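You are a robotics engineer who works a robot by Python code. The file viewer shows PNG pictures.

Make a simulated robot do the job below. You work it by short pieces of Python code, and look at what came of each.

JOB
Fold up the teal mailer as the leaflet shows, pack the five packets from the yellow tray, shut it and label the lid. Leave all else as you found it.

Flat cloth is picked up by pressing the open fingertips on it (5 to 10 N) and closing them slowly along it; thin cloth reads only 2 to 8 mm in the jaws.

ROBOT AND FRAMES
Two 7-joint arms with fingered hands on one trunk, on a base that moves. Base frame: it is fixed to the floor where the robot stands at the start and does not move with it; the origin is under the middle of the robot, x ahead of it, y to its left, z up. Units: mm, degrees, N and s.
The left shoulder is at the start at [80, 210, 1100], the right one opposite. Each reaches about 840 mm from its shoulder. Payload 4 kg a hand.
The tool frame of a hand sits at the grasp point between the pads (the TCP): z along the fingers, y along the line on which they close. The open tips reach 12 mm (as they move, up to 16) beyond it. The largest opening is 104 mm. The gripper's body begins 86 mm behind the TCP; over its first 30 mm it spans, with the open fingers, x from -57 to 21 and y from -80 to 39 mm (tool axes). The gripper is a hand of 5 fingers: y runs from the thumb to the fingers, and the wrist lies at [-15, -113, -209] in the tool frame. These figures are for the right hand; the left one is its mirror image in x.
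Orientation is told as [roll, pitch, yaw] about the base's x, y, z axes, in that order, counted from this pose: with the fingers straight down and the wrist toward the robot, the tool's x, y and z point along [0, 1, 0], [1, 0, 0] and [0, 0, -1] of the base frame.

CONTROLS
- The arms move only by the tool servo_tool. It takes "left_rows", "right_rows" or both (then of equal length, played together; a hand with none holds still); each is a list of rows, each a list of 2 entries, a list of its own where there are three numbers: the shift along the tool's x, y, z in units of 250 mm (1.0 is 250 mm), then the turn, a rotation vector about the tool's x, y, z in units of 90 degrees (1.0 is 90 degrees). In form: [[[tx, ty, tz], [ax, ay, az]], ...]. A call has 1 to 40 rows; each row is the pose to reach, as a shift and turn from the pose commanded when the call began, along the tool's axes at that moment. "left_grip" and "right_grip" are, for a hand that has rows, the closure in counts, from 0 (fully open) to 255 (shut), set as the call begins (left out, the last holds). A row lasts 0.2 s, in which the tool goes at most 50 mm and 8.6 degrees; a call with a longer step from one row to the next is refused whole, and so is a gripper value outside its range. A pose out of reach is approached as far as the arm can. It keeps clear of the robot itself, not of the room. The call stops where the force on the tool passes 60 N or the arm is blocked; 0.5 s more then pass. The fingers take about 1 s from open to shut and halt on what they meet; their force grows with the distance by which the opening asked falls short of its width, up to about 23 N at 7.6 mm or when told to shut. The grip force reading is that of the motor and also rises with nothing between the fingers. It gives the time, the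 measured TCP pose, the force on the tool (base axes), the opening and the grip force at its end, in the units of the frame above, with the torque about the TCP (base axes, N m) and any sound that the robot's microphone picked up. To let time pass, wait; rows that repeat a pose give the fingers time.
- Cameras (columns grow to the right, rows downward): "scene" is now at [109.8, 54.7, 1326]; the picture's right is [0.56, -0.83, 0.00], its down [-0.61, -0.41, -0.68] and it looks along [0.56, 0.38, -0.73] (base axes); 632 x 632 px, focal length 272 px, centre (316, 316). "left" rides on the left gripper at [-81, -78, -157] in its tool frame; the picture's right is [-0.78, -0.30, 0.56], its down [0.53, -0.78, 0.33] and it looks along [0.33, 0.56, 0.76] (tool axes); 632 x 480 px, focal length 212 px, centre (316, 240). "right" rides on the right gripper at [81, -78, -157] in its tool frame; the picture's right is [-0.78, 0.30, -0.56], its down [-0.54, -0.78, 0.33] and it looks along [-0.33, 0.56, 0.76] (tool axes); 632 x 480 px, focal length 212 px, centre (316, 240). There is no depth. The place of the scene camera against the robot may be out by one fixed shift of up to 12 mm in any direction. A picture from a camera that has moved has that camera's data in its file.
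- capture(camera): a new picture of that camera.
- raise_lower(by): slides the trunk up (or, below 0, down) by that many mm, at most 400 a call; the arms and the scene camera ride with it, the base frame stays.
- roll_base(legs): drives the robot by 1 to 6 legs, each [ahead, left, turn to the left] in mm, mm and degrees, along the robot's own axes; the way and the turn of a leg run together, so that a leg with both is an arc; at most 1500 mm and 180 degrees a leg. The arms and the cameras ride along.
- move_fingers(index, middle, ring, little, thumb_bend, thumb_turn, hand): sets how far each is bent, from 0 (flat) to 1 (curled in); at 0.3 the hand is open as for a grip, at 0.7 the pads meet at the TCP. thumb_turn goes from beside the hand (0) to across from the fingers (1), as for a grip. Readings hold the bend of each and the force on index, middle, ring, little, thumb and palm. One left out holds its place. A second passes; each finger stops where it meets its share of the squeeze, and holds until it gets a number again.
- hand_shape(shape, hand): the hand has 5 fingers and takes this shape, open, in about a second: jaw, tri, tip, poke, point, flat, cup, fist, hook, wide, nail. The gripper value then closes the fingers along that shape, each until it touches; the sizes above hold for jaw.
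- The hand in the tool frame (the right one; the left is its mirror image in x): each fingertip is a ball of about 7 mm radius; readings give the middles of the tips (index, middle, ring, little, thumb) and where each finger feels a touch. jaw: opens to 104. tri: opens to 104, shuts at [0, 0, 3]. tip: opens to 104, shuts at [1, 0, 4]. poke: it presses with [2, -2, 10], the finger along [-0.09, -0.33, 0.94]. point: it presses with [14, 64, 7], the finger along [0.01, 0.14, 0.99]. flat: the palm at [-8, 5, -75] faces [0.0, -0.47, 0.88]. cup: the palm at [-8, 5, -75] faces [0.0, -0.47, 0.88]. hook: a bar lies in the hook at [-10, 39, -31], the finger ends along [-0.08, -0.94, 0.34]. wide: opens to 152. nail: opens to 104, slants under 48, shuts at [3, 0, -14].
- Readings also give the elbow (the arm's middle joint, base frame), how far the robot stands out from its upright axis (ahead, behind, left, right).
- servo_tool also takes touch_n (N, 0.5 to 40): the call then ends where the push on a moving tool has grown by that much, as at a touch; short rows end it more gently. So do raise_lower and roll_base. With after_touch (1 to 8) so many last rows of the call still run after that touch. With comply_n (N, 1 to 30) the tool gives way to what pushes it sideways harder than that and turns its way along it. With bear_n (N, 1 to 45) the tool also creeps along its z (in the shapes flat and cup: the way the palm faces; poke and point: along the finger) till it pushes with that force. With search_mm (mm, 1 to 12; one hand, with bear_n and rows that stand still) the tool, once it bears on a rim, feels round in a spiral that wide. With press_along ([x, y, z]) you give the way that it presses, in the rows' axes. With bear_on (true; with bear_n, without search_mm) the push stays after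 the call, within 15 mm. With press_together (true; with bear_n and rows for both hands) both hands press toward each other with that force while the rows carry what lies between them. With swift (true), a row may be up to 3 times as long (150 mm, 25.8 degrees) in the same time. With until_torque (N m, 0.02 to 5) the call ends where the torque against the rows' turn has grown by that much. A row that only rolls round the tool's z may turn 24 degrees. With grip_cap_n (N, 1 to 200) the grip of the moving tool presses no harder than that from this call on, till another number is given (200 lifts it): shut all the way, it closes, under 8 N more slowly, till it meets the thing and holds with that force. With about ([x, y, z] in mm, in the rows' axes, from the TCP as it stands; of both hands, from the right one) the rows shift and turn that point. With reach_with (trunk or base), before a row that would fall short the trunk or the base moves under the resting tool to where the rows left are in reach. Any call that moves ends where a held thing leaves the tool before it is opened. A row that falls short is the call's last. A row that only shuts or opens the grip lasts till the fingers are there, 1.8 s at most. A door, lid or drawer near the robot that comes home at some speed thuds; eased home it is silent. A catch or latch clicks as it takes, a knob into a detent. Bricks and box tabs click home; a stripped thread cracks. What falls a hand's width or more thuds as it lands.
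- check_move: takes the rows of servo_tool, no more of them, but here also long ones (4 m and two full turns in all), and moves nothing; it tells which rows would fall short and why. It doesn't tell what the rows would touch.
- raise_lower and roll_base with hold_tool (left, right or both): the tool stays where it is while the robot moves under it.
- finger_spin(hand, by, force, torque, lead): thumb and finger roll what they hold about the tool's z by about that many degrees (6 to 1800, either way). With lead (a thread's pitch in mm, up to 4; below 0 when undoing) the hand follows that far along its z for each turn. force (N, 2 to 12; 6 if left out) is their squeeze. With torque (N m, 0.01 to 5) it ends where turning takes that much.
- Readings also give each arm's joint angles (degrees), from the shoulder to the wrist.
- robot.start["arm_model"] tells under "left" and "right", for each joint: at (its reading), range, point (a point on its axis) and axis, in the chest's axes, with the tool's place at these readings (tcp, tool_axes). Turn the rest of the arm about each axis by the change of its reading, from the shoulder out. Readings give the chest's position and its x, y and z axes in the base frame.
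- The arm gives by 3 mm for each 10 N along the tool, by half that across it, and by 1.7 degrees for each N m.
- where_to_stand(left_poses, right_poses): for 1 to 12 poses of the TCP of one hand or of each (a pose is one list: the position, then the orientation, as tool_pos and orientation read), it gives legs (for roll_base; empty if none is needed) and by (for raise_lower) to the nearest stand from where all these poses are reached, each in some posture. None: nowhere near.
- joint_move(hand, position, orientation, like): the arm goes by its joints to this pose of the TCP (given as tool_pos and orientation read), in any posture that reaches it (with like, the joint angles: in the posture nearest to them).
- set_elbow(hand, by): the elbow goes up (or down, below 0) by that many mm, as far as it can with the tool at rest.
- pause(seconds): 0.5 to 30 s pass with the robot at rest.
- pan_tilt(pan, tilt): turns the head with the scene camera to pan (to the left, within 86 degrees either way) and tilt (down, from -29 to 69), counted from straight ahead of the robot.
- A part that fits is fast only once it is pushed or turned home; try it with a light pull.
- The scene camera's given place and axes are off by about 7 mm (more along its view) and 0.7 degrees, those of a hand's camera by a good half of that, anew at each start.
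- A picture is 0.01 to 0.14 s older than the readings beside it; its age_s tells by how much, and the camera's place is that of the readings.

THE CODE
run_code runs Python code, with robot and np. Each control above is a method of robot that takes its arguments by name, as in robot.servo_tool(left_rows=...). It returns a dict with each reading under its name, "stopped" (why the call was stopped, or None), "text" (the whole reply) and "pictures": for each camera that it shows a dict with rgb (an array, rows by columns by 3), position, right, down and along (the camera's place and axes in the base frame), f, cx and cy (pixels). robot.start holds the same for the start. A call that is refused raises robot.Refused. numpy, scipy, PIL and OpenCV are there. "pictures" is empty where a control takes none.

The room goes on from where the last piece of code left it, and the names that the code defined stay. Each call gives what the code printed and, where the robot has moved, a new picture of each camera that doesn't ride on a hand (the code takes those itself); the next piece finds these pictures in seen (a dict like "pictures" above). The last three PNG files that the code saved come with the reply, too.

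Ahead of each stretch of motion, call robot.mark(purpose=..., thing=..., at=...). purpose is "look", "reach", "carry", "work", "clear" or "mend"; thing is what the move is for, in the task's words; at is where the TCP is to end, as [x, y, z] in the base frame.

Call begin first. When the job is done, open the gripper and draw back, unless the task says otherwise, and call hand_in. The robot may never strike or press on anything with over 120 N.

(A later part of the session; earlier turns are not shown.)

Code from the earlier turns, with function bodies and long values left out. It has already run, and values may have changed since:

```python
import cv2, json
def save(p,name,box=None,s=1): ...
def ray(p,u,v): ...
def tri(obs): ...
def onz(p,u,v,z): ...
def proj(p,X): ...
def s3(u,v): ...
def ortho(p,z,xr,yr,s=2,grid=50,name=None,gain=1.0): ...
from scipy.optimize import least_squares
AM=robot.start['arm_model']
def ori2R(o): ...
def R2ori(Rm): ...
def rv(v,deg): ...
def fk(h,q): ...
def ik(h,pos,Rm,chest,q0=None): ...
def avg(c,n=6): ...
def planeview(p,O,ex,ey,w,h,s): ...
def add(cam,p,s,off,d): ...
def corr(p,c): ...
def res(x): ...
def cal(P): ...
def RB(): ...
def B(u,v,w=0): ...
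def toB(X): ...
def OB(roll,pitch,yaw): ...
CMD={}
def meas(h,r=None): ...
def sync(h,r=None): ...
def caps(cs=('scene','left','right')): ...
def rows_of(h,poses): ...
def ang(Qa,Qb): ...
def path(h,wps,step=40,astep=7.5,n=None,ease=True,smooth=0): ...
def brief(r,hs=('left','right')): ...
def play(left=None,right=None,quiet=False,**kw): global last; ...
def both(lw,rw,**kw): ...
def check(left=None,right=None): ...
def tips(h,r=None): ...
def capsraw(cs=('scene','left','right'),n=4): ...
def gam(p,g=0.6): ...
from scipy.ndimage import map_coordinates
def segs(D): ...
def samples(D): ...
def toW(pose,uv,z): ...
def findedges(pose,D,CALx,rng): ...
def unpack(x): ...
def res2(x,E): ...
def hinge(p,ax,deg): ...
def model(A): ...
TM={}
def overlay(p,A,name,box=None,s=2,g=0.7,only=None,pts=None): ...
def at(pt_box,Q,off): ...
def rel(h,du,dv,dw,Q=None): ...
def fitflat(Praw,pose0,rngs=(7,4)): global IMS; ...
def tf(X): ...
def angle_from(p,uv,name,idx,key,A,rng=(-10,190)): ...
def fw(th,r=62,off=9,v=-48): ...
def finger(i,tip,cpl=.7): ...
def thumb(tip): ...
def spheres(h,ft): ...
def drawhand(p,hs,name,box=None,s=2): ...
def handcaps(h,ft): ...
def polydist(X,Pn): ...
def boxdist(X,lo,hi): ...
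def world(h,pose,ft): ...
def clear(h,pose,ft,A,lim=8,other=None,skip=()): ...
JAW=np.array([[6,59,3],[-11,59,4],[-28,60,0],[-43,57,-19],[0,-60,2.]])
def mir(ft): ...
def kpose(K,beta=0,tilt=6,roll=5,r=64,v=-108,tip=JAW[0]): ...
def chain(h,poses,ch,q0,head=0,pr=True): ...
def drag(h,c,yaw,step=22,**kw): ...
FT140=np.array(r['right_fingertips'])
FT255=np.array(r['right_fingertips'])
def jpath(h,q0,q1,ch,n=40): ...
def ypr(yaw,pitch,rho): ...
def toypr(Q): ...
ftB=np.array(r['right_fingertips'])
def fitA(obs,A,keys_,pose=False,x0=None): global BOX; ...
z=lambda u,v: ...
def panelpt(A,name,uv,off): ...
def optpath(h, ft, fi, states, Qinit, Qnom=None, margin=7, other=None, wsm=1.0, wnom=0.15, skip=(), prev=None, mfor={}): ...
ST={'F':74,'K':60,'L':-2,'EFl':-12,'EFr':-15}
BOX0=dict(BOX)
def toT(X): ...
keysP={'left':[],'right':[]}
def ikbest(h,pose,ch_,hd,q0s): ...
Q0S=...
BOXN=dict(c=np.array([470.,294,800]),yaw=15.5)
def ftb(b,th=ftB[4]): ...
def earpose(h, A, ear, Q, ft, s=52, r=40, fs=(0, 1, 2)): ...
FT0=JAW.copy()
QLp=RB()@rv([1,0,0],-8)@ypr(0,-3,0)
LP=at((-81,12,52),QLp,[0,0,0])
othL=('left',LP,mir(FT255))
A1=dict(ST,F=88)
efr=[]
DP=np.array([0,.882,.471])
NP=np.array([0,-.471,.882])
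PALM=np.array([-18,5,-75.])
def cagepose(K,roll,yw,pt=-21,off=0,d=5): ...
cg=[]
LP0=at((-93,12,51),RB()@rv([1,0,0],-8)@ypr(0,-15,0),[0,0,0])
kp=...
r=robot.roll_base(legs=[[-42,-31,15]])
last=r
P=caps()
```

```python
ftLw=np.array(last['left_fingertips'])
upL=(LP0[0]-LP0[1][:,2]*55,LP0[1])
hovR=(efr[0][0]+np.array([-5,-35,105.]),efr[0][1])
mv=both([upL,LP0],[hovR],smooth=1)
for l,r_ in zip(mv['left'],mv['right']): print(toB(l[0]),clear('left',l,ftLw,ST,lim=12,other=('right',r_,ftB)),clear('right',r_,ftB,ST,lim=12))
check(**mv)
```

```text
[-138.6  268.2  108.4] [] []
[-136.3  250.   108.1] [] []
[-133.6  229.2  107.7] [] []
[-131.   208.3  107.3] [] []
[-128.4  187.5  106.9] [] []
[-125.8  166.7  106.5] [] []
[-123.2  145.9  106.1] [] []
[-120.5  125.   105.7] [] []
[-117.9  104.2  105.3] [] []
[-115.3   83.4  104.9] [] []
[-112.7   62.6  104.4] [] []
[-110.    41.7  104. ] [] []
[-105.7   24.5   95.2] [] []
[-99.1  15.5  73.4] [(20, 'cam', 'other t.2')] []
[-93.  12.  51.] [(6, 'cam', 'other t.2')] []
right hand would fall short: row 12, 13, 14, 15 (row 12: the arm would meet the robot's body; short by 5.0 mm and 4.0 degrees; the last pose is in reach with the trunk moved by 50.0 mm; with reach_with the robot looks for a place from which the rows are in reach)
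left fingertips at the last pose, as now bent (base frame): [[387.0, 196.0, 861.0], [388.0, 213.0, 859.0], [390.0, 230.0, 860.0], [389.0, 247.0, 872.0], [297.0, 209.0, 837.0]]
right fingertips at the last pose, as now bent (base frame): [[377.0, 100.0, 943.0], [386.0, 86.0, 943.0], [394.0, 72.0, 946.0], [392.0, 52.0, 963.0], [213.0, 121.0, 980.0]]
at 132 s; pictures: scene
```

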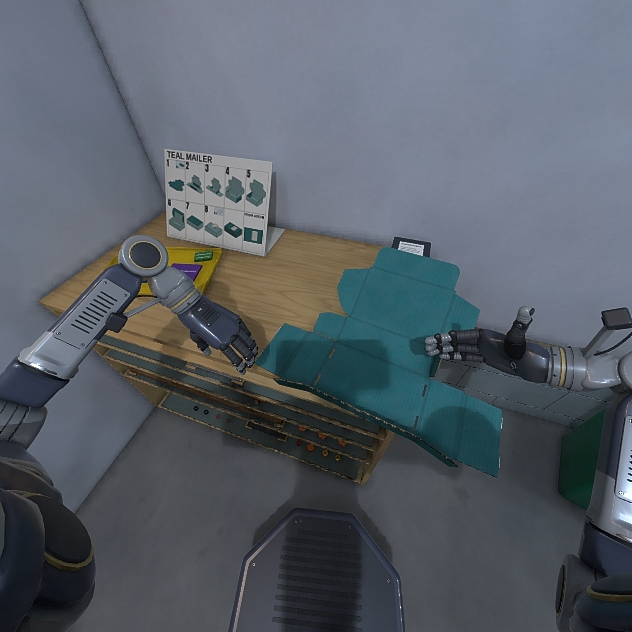

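```python
BOX=dict(BOXN)
efr=[]
for E,yw,pt,s,fs in[(-36,42,-24,54,(2,)),(-15,42,-24,54,(2,)),(10,46,-24,54,(2,)),(35,52,-24,56,(2,)),(60,60,-24,44,(0,)),(85,68,-24,47,(0,)),(110,74,-22,50,(0,)),(135,76,-20,53,(0,)),(159,76,-16,55,(0,))]:
    A=dict(A1,EFr=E);p_,i=earpose('right',A,'EFr',RB()@ypr(yw,pt,0),ftB,s=s,fs=fs,r=44);efr.append(p_)
    print(E,i,toB(p_[0]),clear('right',p_,ftB,dict(A,EFr=max(E,-15)),lim=6,other=othL))
hovR=(efr[0][0]+np.array([25,-50,115.]),RB()@ypr(62,-24,30))
BOX=dict(BOX0)
mv=both([upL,LP0],[hovR],smooth=1)
for l,r_ in list(zip(mv['left'],mv['right']))[-5:]: print(toB(l[0]),clear('left',l,ftLw,ST,lim=22,other=('right',r_,ftB)),clear('right',r_,ftB,ST,lim=12))
check(**mv)
ps=path('right',[hovR]+efr);print(len(ps));check(right=ps)
```

```text
-36 2 [-178.4 -176.2   20.3] []
-15 2 [-162.  -187.4   20.9] [(-5, 'f3.2', 'EFr'), (0, 'f2.2', 'EFr'), (5, 'f2.1', 'EFr')]
10 2 [-137.5 -196.    21.7] [(0, 'f2.2', 'EFr'), (0, 'f3.2', 'EFr')]
35 2 [-110.9 -198.    22.5] [(0, 'f2.2', 'EFr'), (5, 'f1.2', 'EFr')]
60 0 [ -68.  -200.5   25.5] [(0, 'f0.2', 'EFr'), (0, 'f1.2', 'EFr'), (0, 'f2.2', 'EFr'), (4, 'f1.1', 'EFr')]
85 0 [ -48.7 -186.2   26. ] [(0, 'f0.2', 'EFr'), (5, 'f1.2', 'EFr'), (6, 'f0.1', 'EFr')]
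110 0 [ -39.6 -166.4   28. ] [(0, 'f0.2', 'EFr'), (4, 'f0.1', 'EFr')]
135 0 [ -44.4 -145.    29.7] [(0, 'f0.2', 'EFr'), (2, 'f0.1', 'EFr')]
159 0 [ -60.5 -129.3   33.1] [(-1, 'f0.1', 'EFr'), (0, 'f0.2', 'EFr'), (5, 'f0.0', 'EFr')]
[-112.7   62.6  104.4] [] []
[-110.    41.7  104. ] [] []
[-105.7   24.5   95.2] [] []
[-99.1  15.5  73.4] [] []
[-93.  12.  51.] [] []
every row is in reach
left fingertips at the last pose, as now bent (base frame): [[387.0, 196.0, 861.0], [388.0, 213.0, 859.0], [390.0, 230.0, 860.0], [389.0, 247.0, 872.0], [297.0, 209.0, 837.0]]
right fingertips at the last pose, as now bent (base frame): [[395.0, 73.0, 954.0], [409.0, 66.0, 947.0], [423.0, 59.0, 942.0], [439.0, 39.0, 952.0], [275.0, -7.0, 1043.0]]
19
every row is in reach
right fingertips at the last pose, as now bent (base frame): [[436.0, 208.0, 847.0], [453.0, 209.0, 847.0], [469.0, 210.0, 850.0], [486.0, 202.0, 869.0], [338.0, 83.0, 907.0]]
at 132 s; pictures: scene
```

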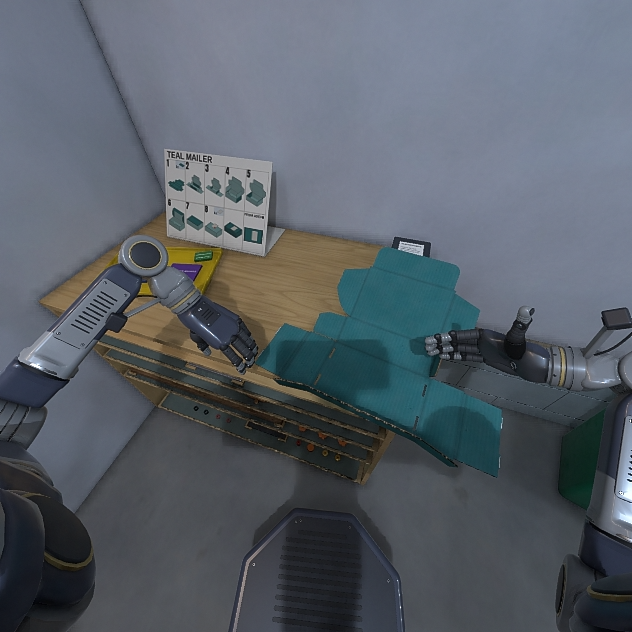

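```python
robot.mark(purpose='reach',thing="teal mailer's front wall",at=[float(x) for x in LP0[0]])
play(**mv)
play(left=[CMD['left']],left_grip=255,grip_cap_n=20)
print(toB(tips('left')))
P=caps()
overlay(P['scene'],ST,'s.png',box=(150,170,600,500),s=3)
overlay(P['left'],ST,'l.png',s=2)
```

```text
t 136.4 stopped: None
  left pos [342.5, 205.7, 850.5] box [-92.8  11.4  50.5] ori [-8.1, -14.8, -4.3] F [0.0, -0.3, -0.2] gap 76.5 ff [0.0, 0.1, 0.0, 0.1, 0.0, 0.0]
  right pos [366.6, 26.1, 938.1] box [ -49.1 -164.5  138.1] ori [27.3, -18.1, 52.7] F [-0.2, 0.1, -0.1] gap 154.3 ff [0.1, 0.0, 0.0, 0.1, 0.0, 0.1]
   left joints allow a turn about the tool's z of [70.0, -40.0]
   right joints allow a turn about the tool's z of [180.0, -160.0]
t 139.7 stopped: None
  left pos [342.6, 205.5, 850.5] box [-92.7  11.2  50.5] ori [-8.1, -14.8, -4.3] F [0.4, -0.5, -0.9] gap 0.2 ff [6.8, 4.2, 1.7, 0.0, 12.6, 0.0]
  right pos [366.7, 26.1, 938.0] box [ -49.  -164.5  138. ] ori [27.3, -18.1, 52.7] F [0.1, 0.3, -0.3] gap 154.3 ff [0.1, 0.0, 0.0, 0.1, 0.0, 0.0]
   left_mean force [-0.07, 0.16, -0.01]
   left_touch [[-6.0, -3.2, 4.2], [11.5, -1.9, 4.2], [27.8, -2.1, 0.7], None, [-1.2, -5.9, 1.5]]
   right_mean force [-0.11, 0.1, -0.04]
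   left joints allow a turn about the tool's z of [70.0, -40.0]
[[ -90.2    4.4   48.1]
 [ -88.7   22.1   46.3]
 [ -89.1   37.7   47.4]
 [ -55.2   56.5   66.7]
 [-102.7   10.5   44.6]]
at 140 s; pictures: scene, s.png, l.png
```

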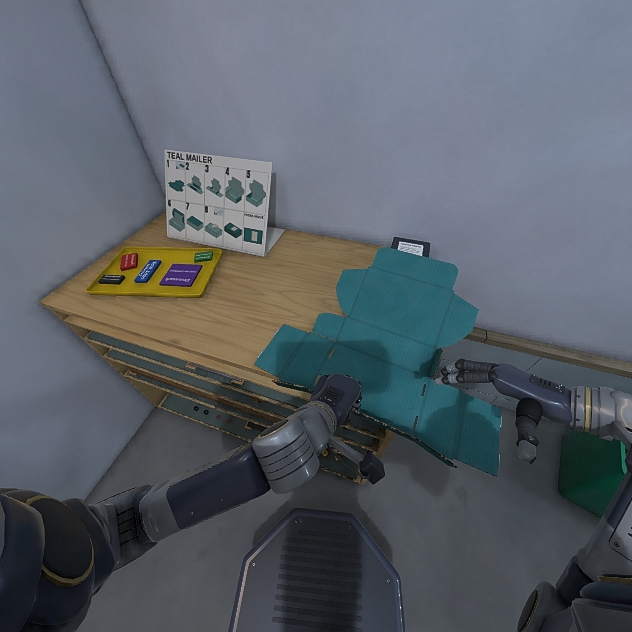

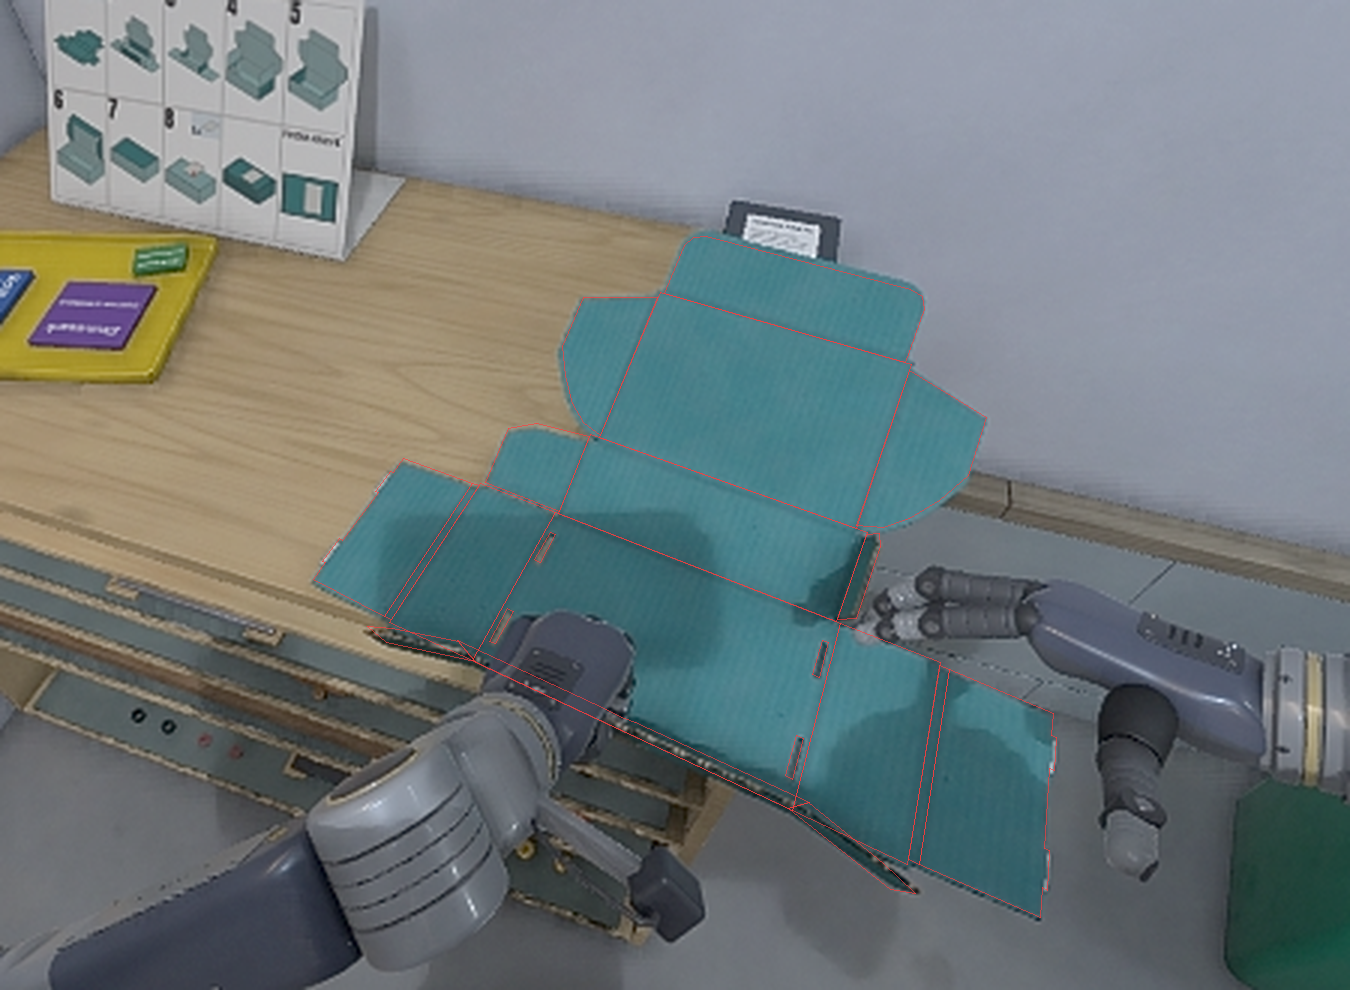

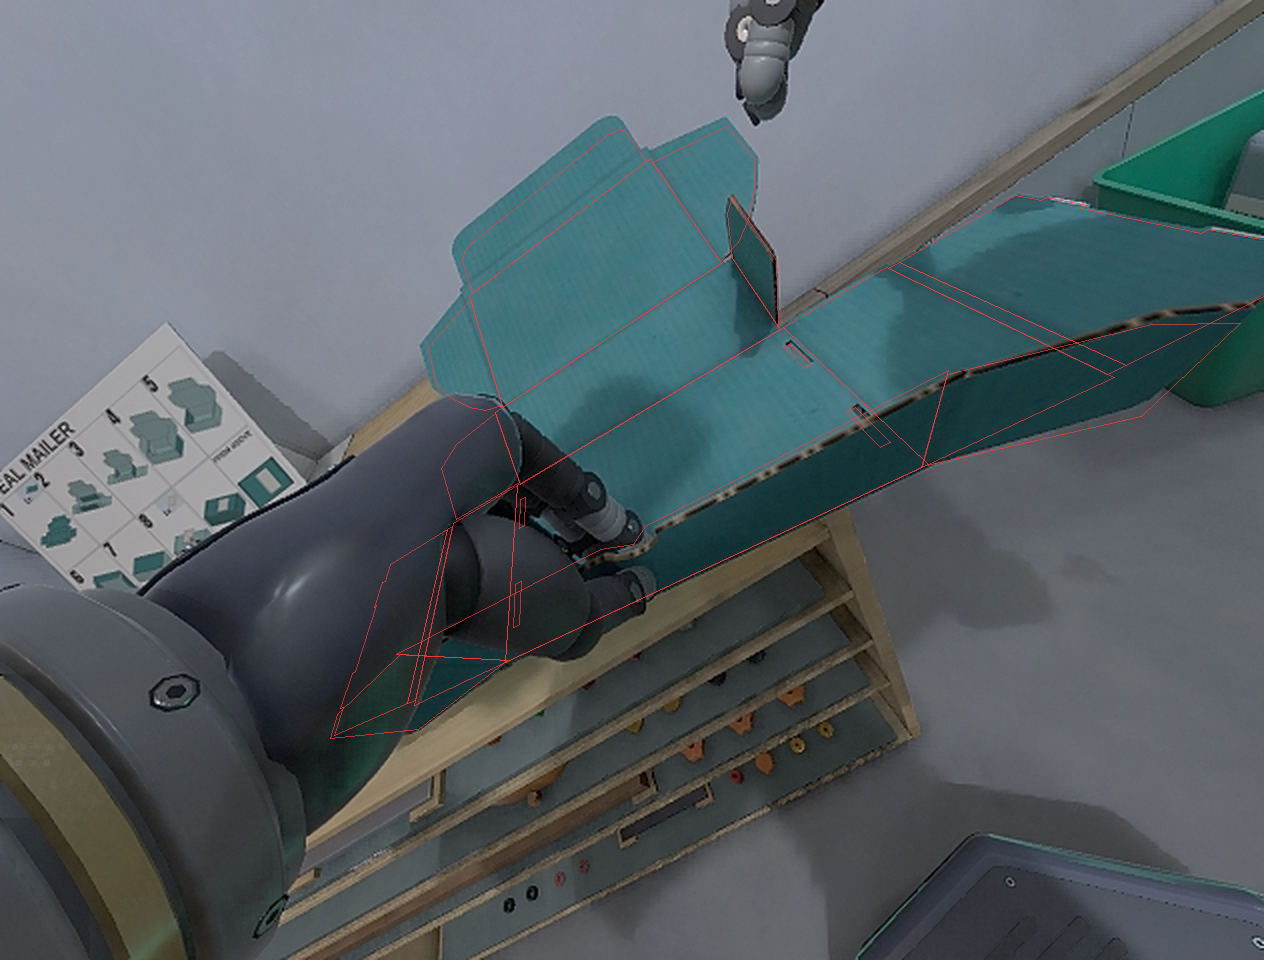

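```python
robot.mark(purpose='carry',thing='teal mailer',at=[float(x) for x in LP[0]])
drag('left',BOXN['c'],BOXN['yaw'],step=22,grip_cap_n=200)
print(toB(tips('left')))
P=caps()
overlay(P['scene'],ST,'s.png',box=(150,170,600,500),s=3)
overlay(P['left'],ST,'l.png',s=2)
overlay(P['right'],ST,'r.png',s=2)
```

```text
t 141.3 stopped: None
  left pos [376.2, 279.6, 853.1] box [-67.4  88.5  53.1] ori [-8.3, -14.6, 17.1] F [-0.3, -0.9, 1.4] gap 0.0 ff [13.2, 6.5, 2.1, 0.0, 21.4, 0.0]
  right pos [366.6, 26.0, 938.0] box [ -49.1 -164.6  138. ] ori [27.3, -18.1, 52.7] F [-0.2, -0.2, -1.0] gap 154.3 ff [0.0, 0.1, 0.0, 0.0, 0.0, 0.1]
   left_touch [[-5.4, -2.5, 3.8], [12.4, -2.0, 4.2], [26.7, -2.0, -0.9], None, [-0.5, -6.1, 1.8]]
   left joints allow a turn about the tool's z of [80.0, -40.0]
[[ -92.     4.1   50.2]
 [ -90.9   22.1   48.7]
 [ -90.4   37.7   49.9]
 [ -64.4   56.5   67.4]
 [-103.4   10.6   49.6]]
at 141 s; pictures: scene, s.png, l.png, r.png
```

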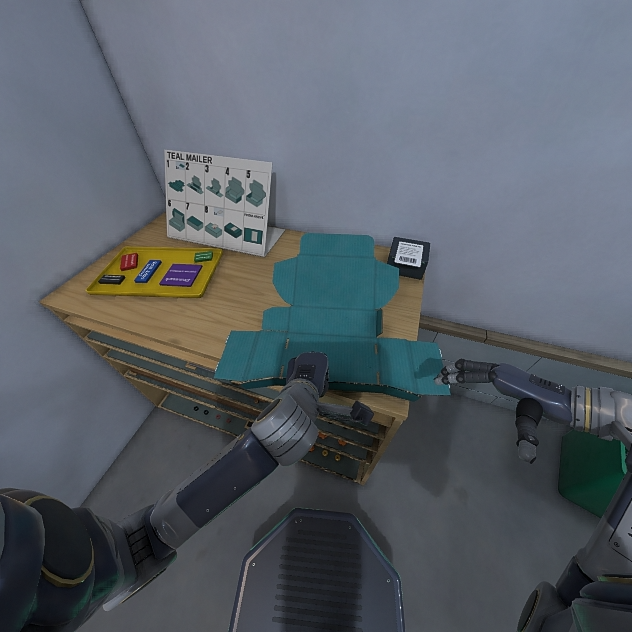

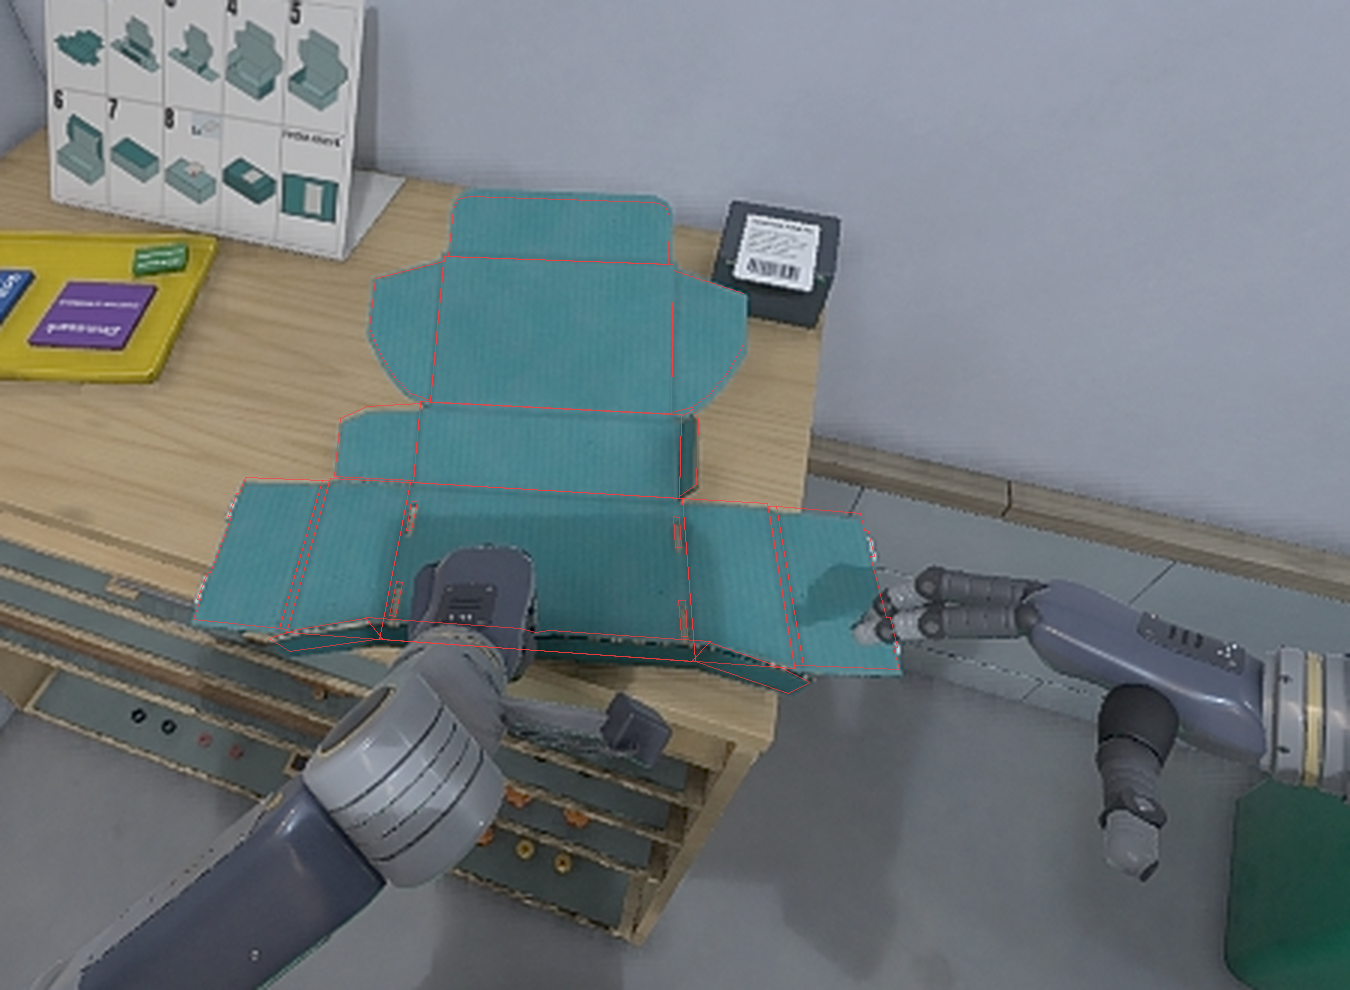

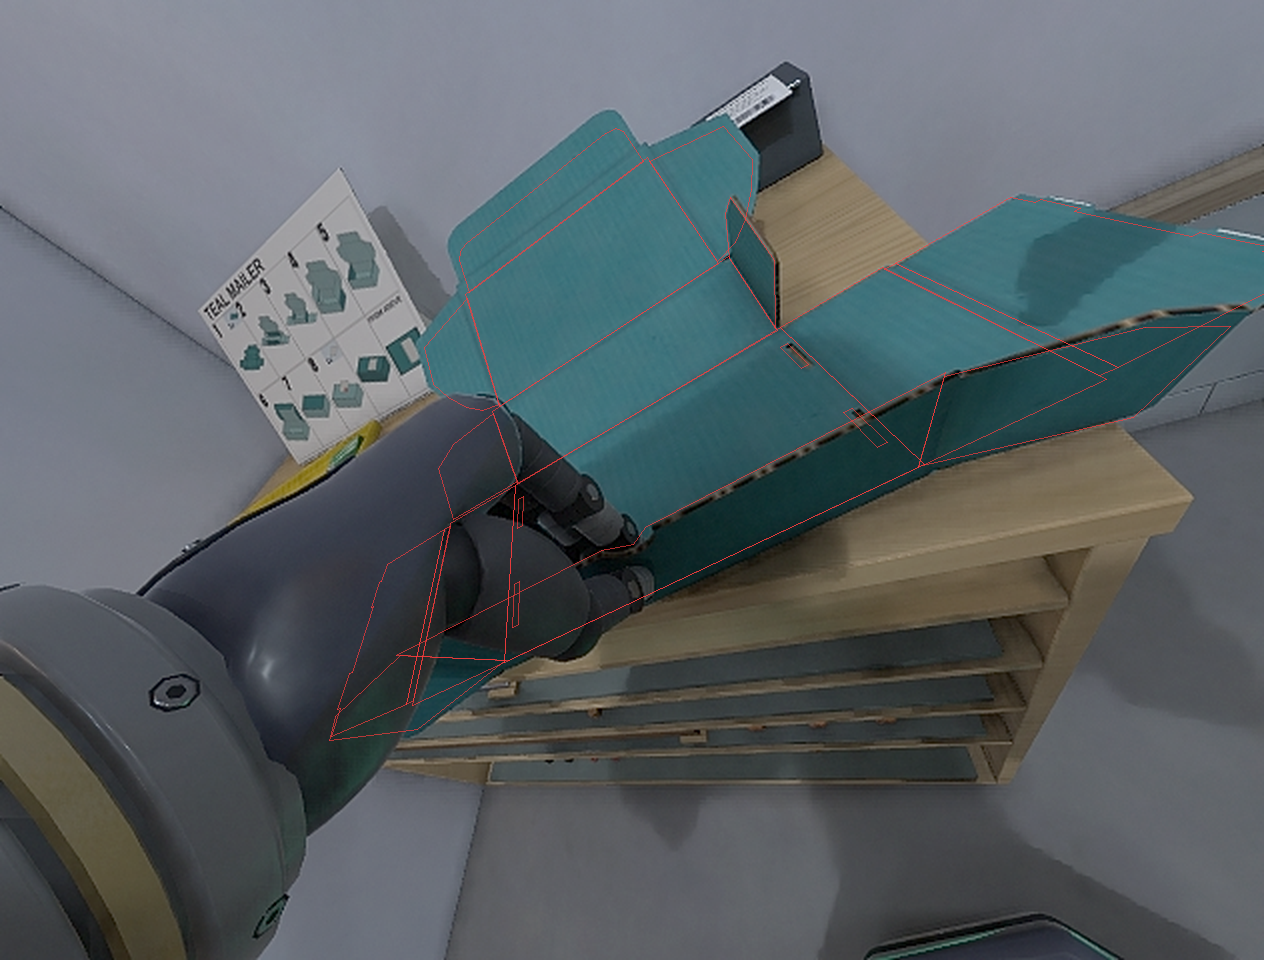

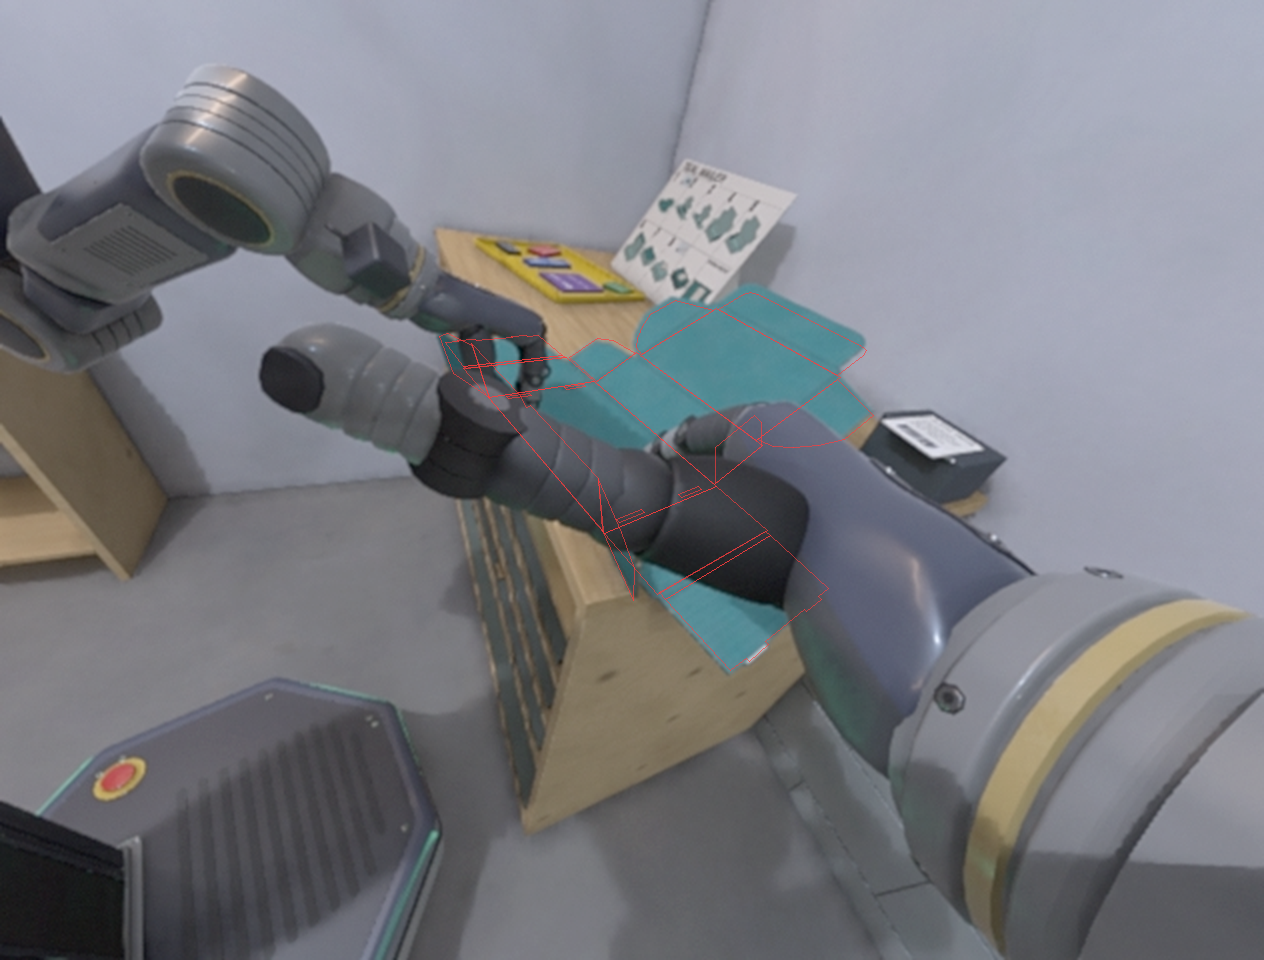

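```python
def tealness(p):
    a=np.asarray(p['rgb'],float);a=cv2.GaussianBlur(a,(0,0),.6)
    return (np.minimum(a[...,1],a[...,2]*1.15)-a[...,0])/(a.sum(2)/3+12)
def handmask(p,r=None):
    r=r or last;m=np.zeros(p['rgb'].shape[:2],np.uint8)
    for h in('left','right'):
        X,rr,_=world(h,meas(h,r),np.array(r[h+'_fingertips']))
        wr=meas(h,r)[0]+meas(h,r)[1]@np.array([15 if h=='left' else -15,-113,-209.]);el=np.array(r[h+'_elbow'])
        X=np.vstack([X,[wr+(el-wr)*t for t in np.linspace(0,1,12)]]);rr=np.r_[rr,[48]*12]
        for x_,r_ in zip(X,rr):
            w=(x_-p['position'])@p['along']
            if w>r_+8:
                u,v=proj(p,x_)
                if abs(u)<3000 and abs(v)<3000: cv2.circle(m,(int(u),int(v)),int((r_+5)*p['f']/w*np.linalg.norm(x_-p['position'])/w+2),1,-1)
    return m
def autofit(P,A,keys_,pose=True,rng=(7,4,3),only=None,cams=('scene','left','right'),th=.3):
    global BOX
    A=dict(A);TN={c:tealness(P[c]) for c in cams if c in P};HM={c:handmask(P[c]) for c in TN}
    for R_ in rng:
        M={k:v for k,v in model(A).items() if not k.startswith('slot')};obs=[]
        for c in TN:
            p=P[c];H,W=TN[c].shape;cover=np.zeros((H*2,W*2),np.uint8)
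            for k,Pn in M.items():
                Xw=BOX['c']+Pn@RB().T
                if ((Xw-p['position'])@p['along']).min()>15: cv2.fillPoly(cover,[np.round(proj(p,Xw)*2).astype(np.int32)],1)
            for k,Pn in M.items():
                if only and k not in only: continue
                Xw=BOX['c']+Pn@RB().T
                if ((Xw-p['position'])@p['along']).min()<15: continue
                for i in range(len(Pn)):
                    j=(i+1)%len(Pn);ua,ub=proj(p,Xw[[i,j]]);Ln=np.linalg.norm(ub-ua)
                    if Ln<7: continue
                    nn=np.array([-(ub-ua)[1],(ub-ua)[0]])/Ln
                    for t in (np.arange(min(10,int(Ln/5)))+.5)/min(10,int(Ln/5)):
                        uv=proj(p,Xw[i]+(Xw[j]-Xw[i])*t)
                        if not(12<uv[0]<W-12 and 12<uv[1]<H-12): continue
                        cv_=lambda d:cover[int((uv[1]+nn[1]*d)*2),int((uv[0]+nn[0]*d)*2)]
                        if cv_(2.5) and cv_(4) and not cv_(-2.5) and not cv_(-5): n2=-nn
                        elif cv_(-2.5) and cv_(-4) and not cv_(2.5) and not cv_(5): n2=nn
                        else: continue
                        ds=np.arange(-R_-1,R_+1.01,.25);pp=uv+ds[:,None]*n2
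                        if HM[c][pp[:,1].astype(int),pp[:,0].astype(int)].any(): continue
                        g=map_coordinates(TN[c],[pp[:,1]-.5,pp[:,0]-.5],order=1)
                        if g[:4].max()<th or g[-4:].max()>th*.55: continue
                        lv=(g[:5].max()+max(g[-5:].mean(),-.1))/2;ix=np.where(g>lv)[0].max()
                        obs.append((c,k,i,j,t,uv+ds[ix]*n2,n2))
        B0=dict(BOX);xi=np.array([A.get(k,0.) for k in keys_]+([0,0,0] if pose else []),float)
        def f(x):
            global BOX
            M2=model({**A,**dict(zip(keys_,x))})
            if pose: BOX=dict(c=B0['c']+[x[-3],x[-2],0],yaw=B0['yaw']+x[-1])
            Rb=RB()
            return np.r_[[(proj(P[c],BOX['c']+Rb@(M2[k][i]+(M2[k][j]-M2[k][i])*t))-uv)@n2 for c,k,i,j,t,uv,n2 in obs],.02*(x-xi)]
        s=least_squares(f,xi,loss='soft_l1',f_scale=.7);e=f(s.x)[:len(obs)];A.update(zip(keys_,map(float,s.x)))
    from collections import Counter
    print({k:round(A[k],1) for k in keys_},BOX['c'],round(BOX['yaw'],2),'n',dict(Counter(o[0] for o in obs)),dict(Counter(o[1] for o in obs)),'med err',np.median(abs(e)).round(2))
    return A
ST=autofit(P,ST,['F','K','L','T','EKr','EFr','EFl'])
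overlay(P['scene'],ST,'s.png',box=(200,220,470,420),s=5)
overlay(P['left'],ST,'l.png',s=2)
```

```text
{'F': 75.1, 'K': 24.4, 'L': 9.1, 'T': -3.6, 'EKr': 91.0, 'EFr': -11.6, 'EFl': -11.6} [465.8 289.6 800. ] 15.76 n {'scene': 103, 'left': 123, 'right': 35} {'base': 9, 'F': 9, 'K': 2, 'L': 2, 'T': 49, 'EFl': 3, 'EKl': 12, 'Wl': 24, 'Il': 15, 'EFr': 26, 'EKr': 17, 'Wr': 32, 'Or': 18, 'Ir': 42, 'Ol': 1} med err 0.49
at 141 s; pictures: s.png, l.png
```

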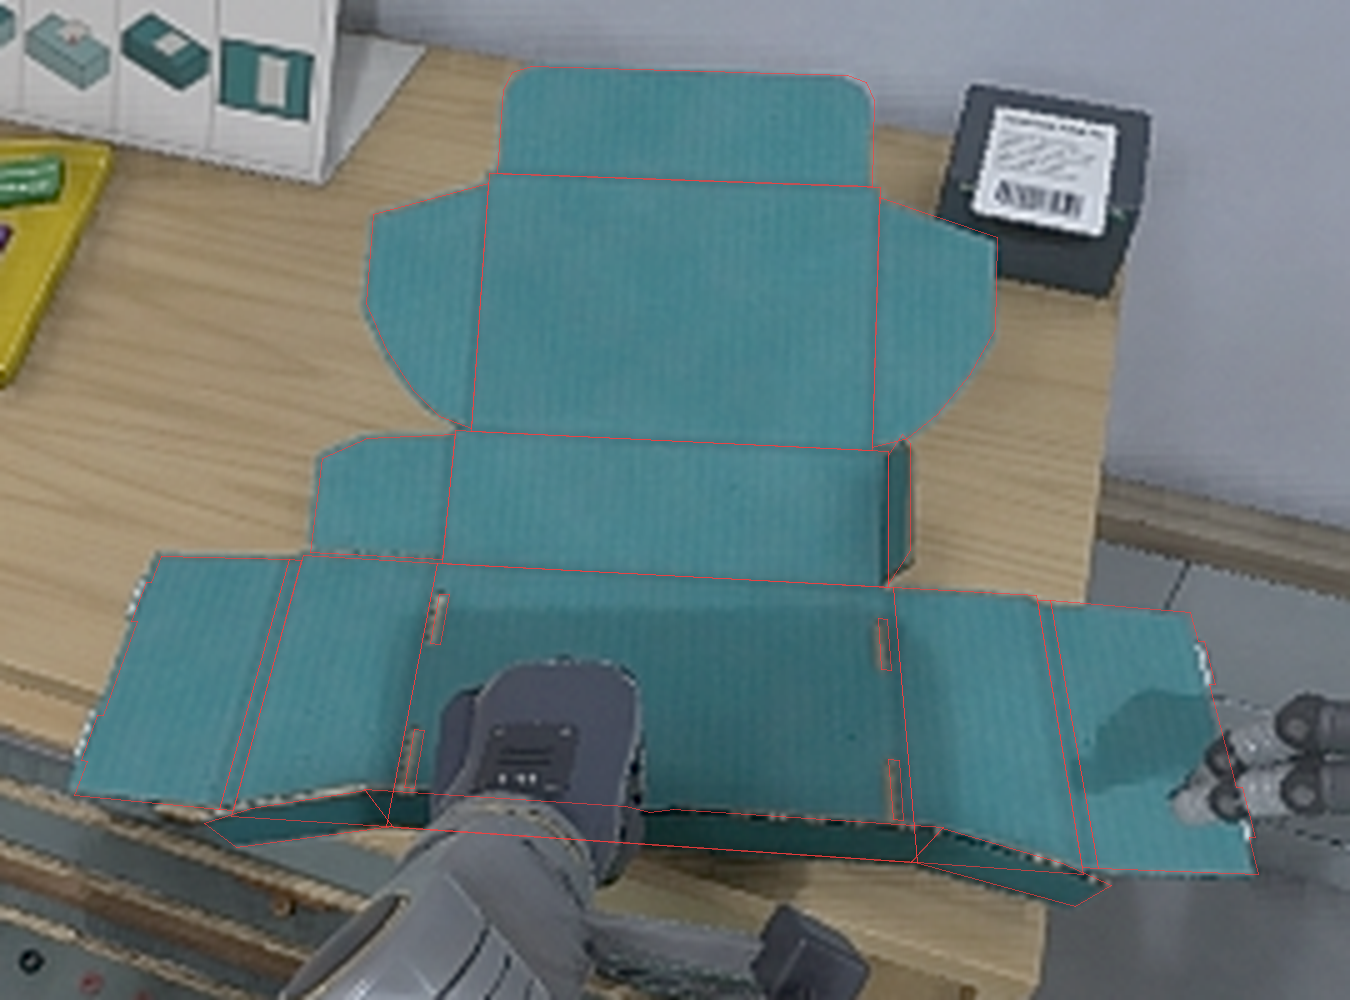

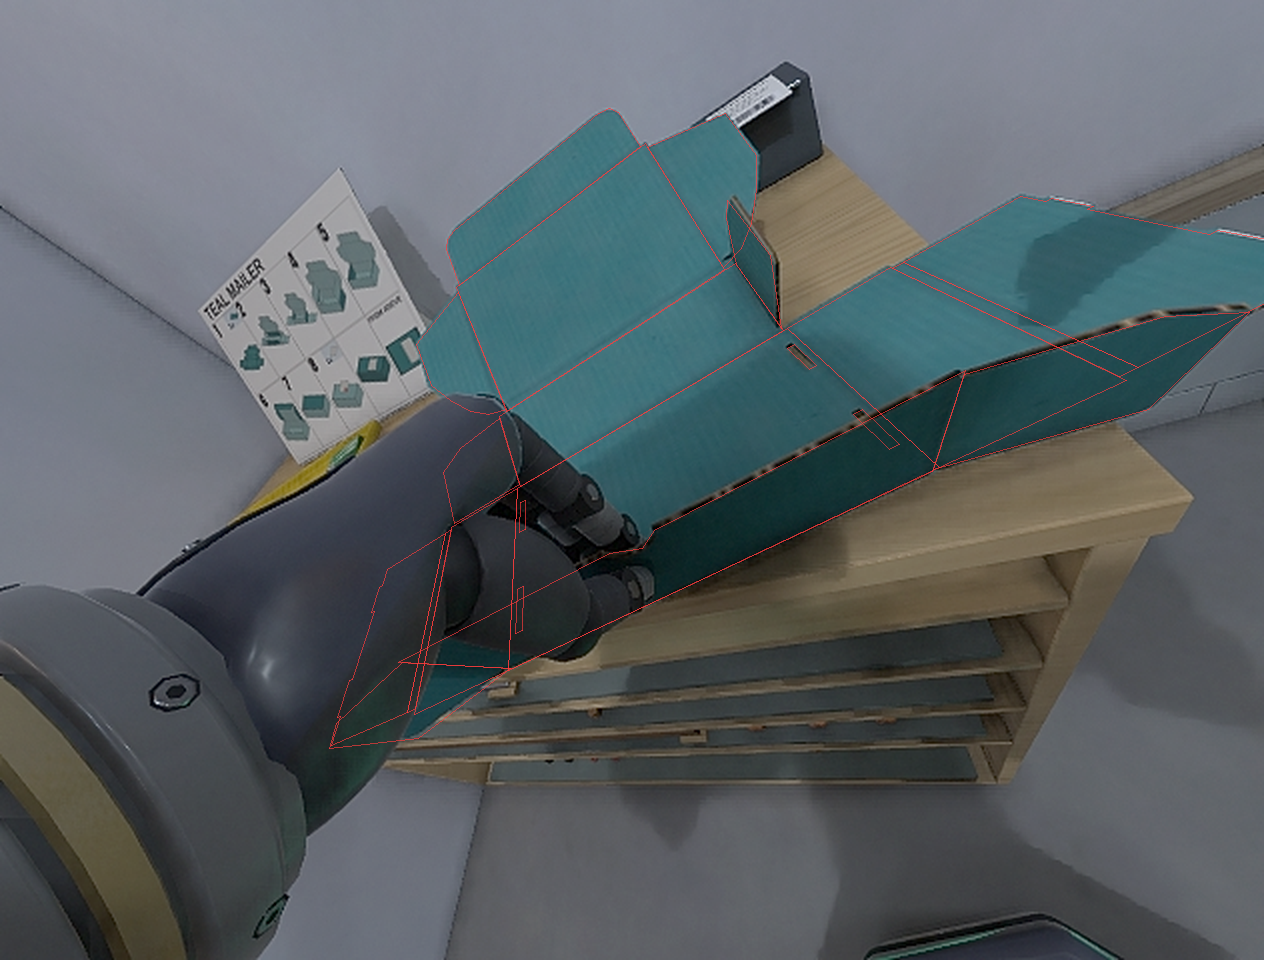

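```python
def about(pose,pt_box,axis_box,deg):
    Rm=rv(RB()@np.array(axis_box,float),deg);c=B(*pt_box);return (c+Rm@(pose[0]-c),Rm@pose[1])
p0=CMD['left'];p0=(p0[0]+[0,0,-2.5],p0[1])
ps=[p0,p0,p0]+[about(p0,(-79,0,1),(0,1,0),d) for d in(4,8,11,13)]
robot.mark(purpose='work',thing="teal mailer's front wall",at=[float(x) for x in ps[-1][0]])
play(left=ps+[ps[-1]],bear_n=11,bear_on=True)
print(toB(tips('left')))
P=caps();ST.update(F=87,K=29,L=0)
ST=autofit(P,ST,['F','K','EKr','EFr','EFl'],only=['base','F','K','EFl','EFr','EKl','EKr','Ol','Or','Il','Ir'])
overlay(P['scene'],ST,'s.png',box=(200,220,470,420),s=5)
overlay(P['left'],ST,'l.png',s=2)
```

```text
t 143.3 stopped: None
  left pos [387.4, 283.0, 851.7] box [-77.2  14.9  51.7] ori [-7.9, -2.2, 17.3] F [-1.5, 0.1, 9.9] gap 0.0 ff [13.2, 6.5, 2.7, 0.0, 23.5, 0.0]
  right pos [366.4, 26.1, 938.0] box [-167.2 -226.6  138. ] ori [27.3, -18.1, 52.7] F [-0.8, -0.2, 0.0] gap 154.3 ff [0.1, 0.1, 0.0, 0.0, 0.0, 0.1]
   left_still pressing with 11
   left_touch [[-5.7, -2.7, 2.6], [12.3, -2.9, 2.8], [27.5, -1.8, -0.3], None, [0.6, -6.3, 2.4]]
   left joints allow a turn about the tool's z of [240.0, -30.0]
[[-75.7   7.8  48.4]
 [-75.7  26.5  47. ]
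 [-74.9  42.6  48. ]
 [-51.8  59.5  58.2]
 [-87.6  14.3  48.9]]
{'F': 88.9, 'K': 26.4, 'EKr': 90.6, 'EFr': -11.7, 'EFl': -11.6} [465.9 291.2 800. ] 15.78 n {'scene': 51, 'left': 79, 'right': 4} {'EKl': 10, 'Il': 13, 'EFr': 26, 'EKr': 18, 'Or': 17, 'Ir': 39, 'base': 5, 'F': 5, 'K': 1} med err 0.34
at 143 s; pictures: scene, s.png, l.png
```

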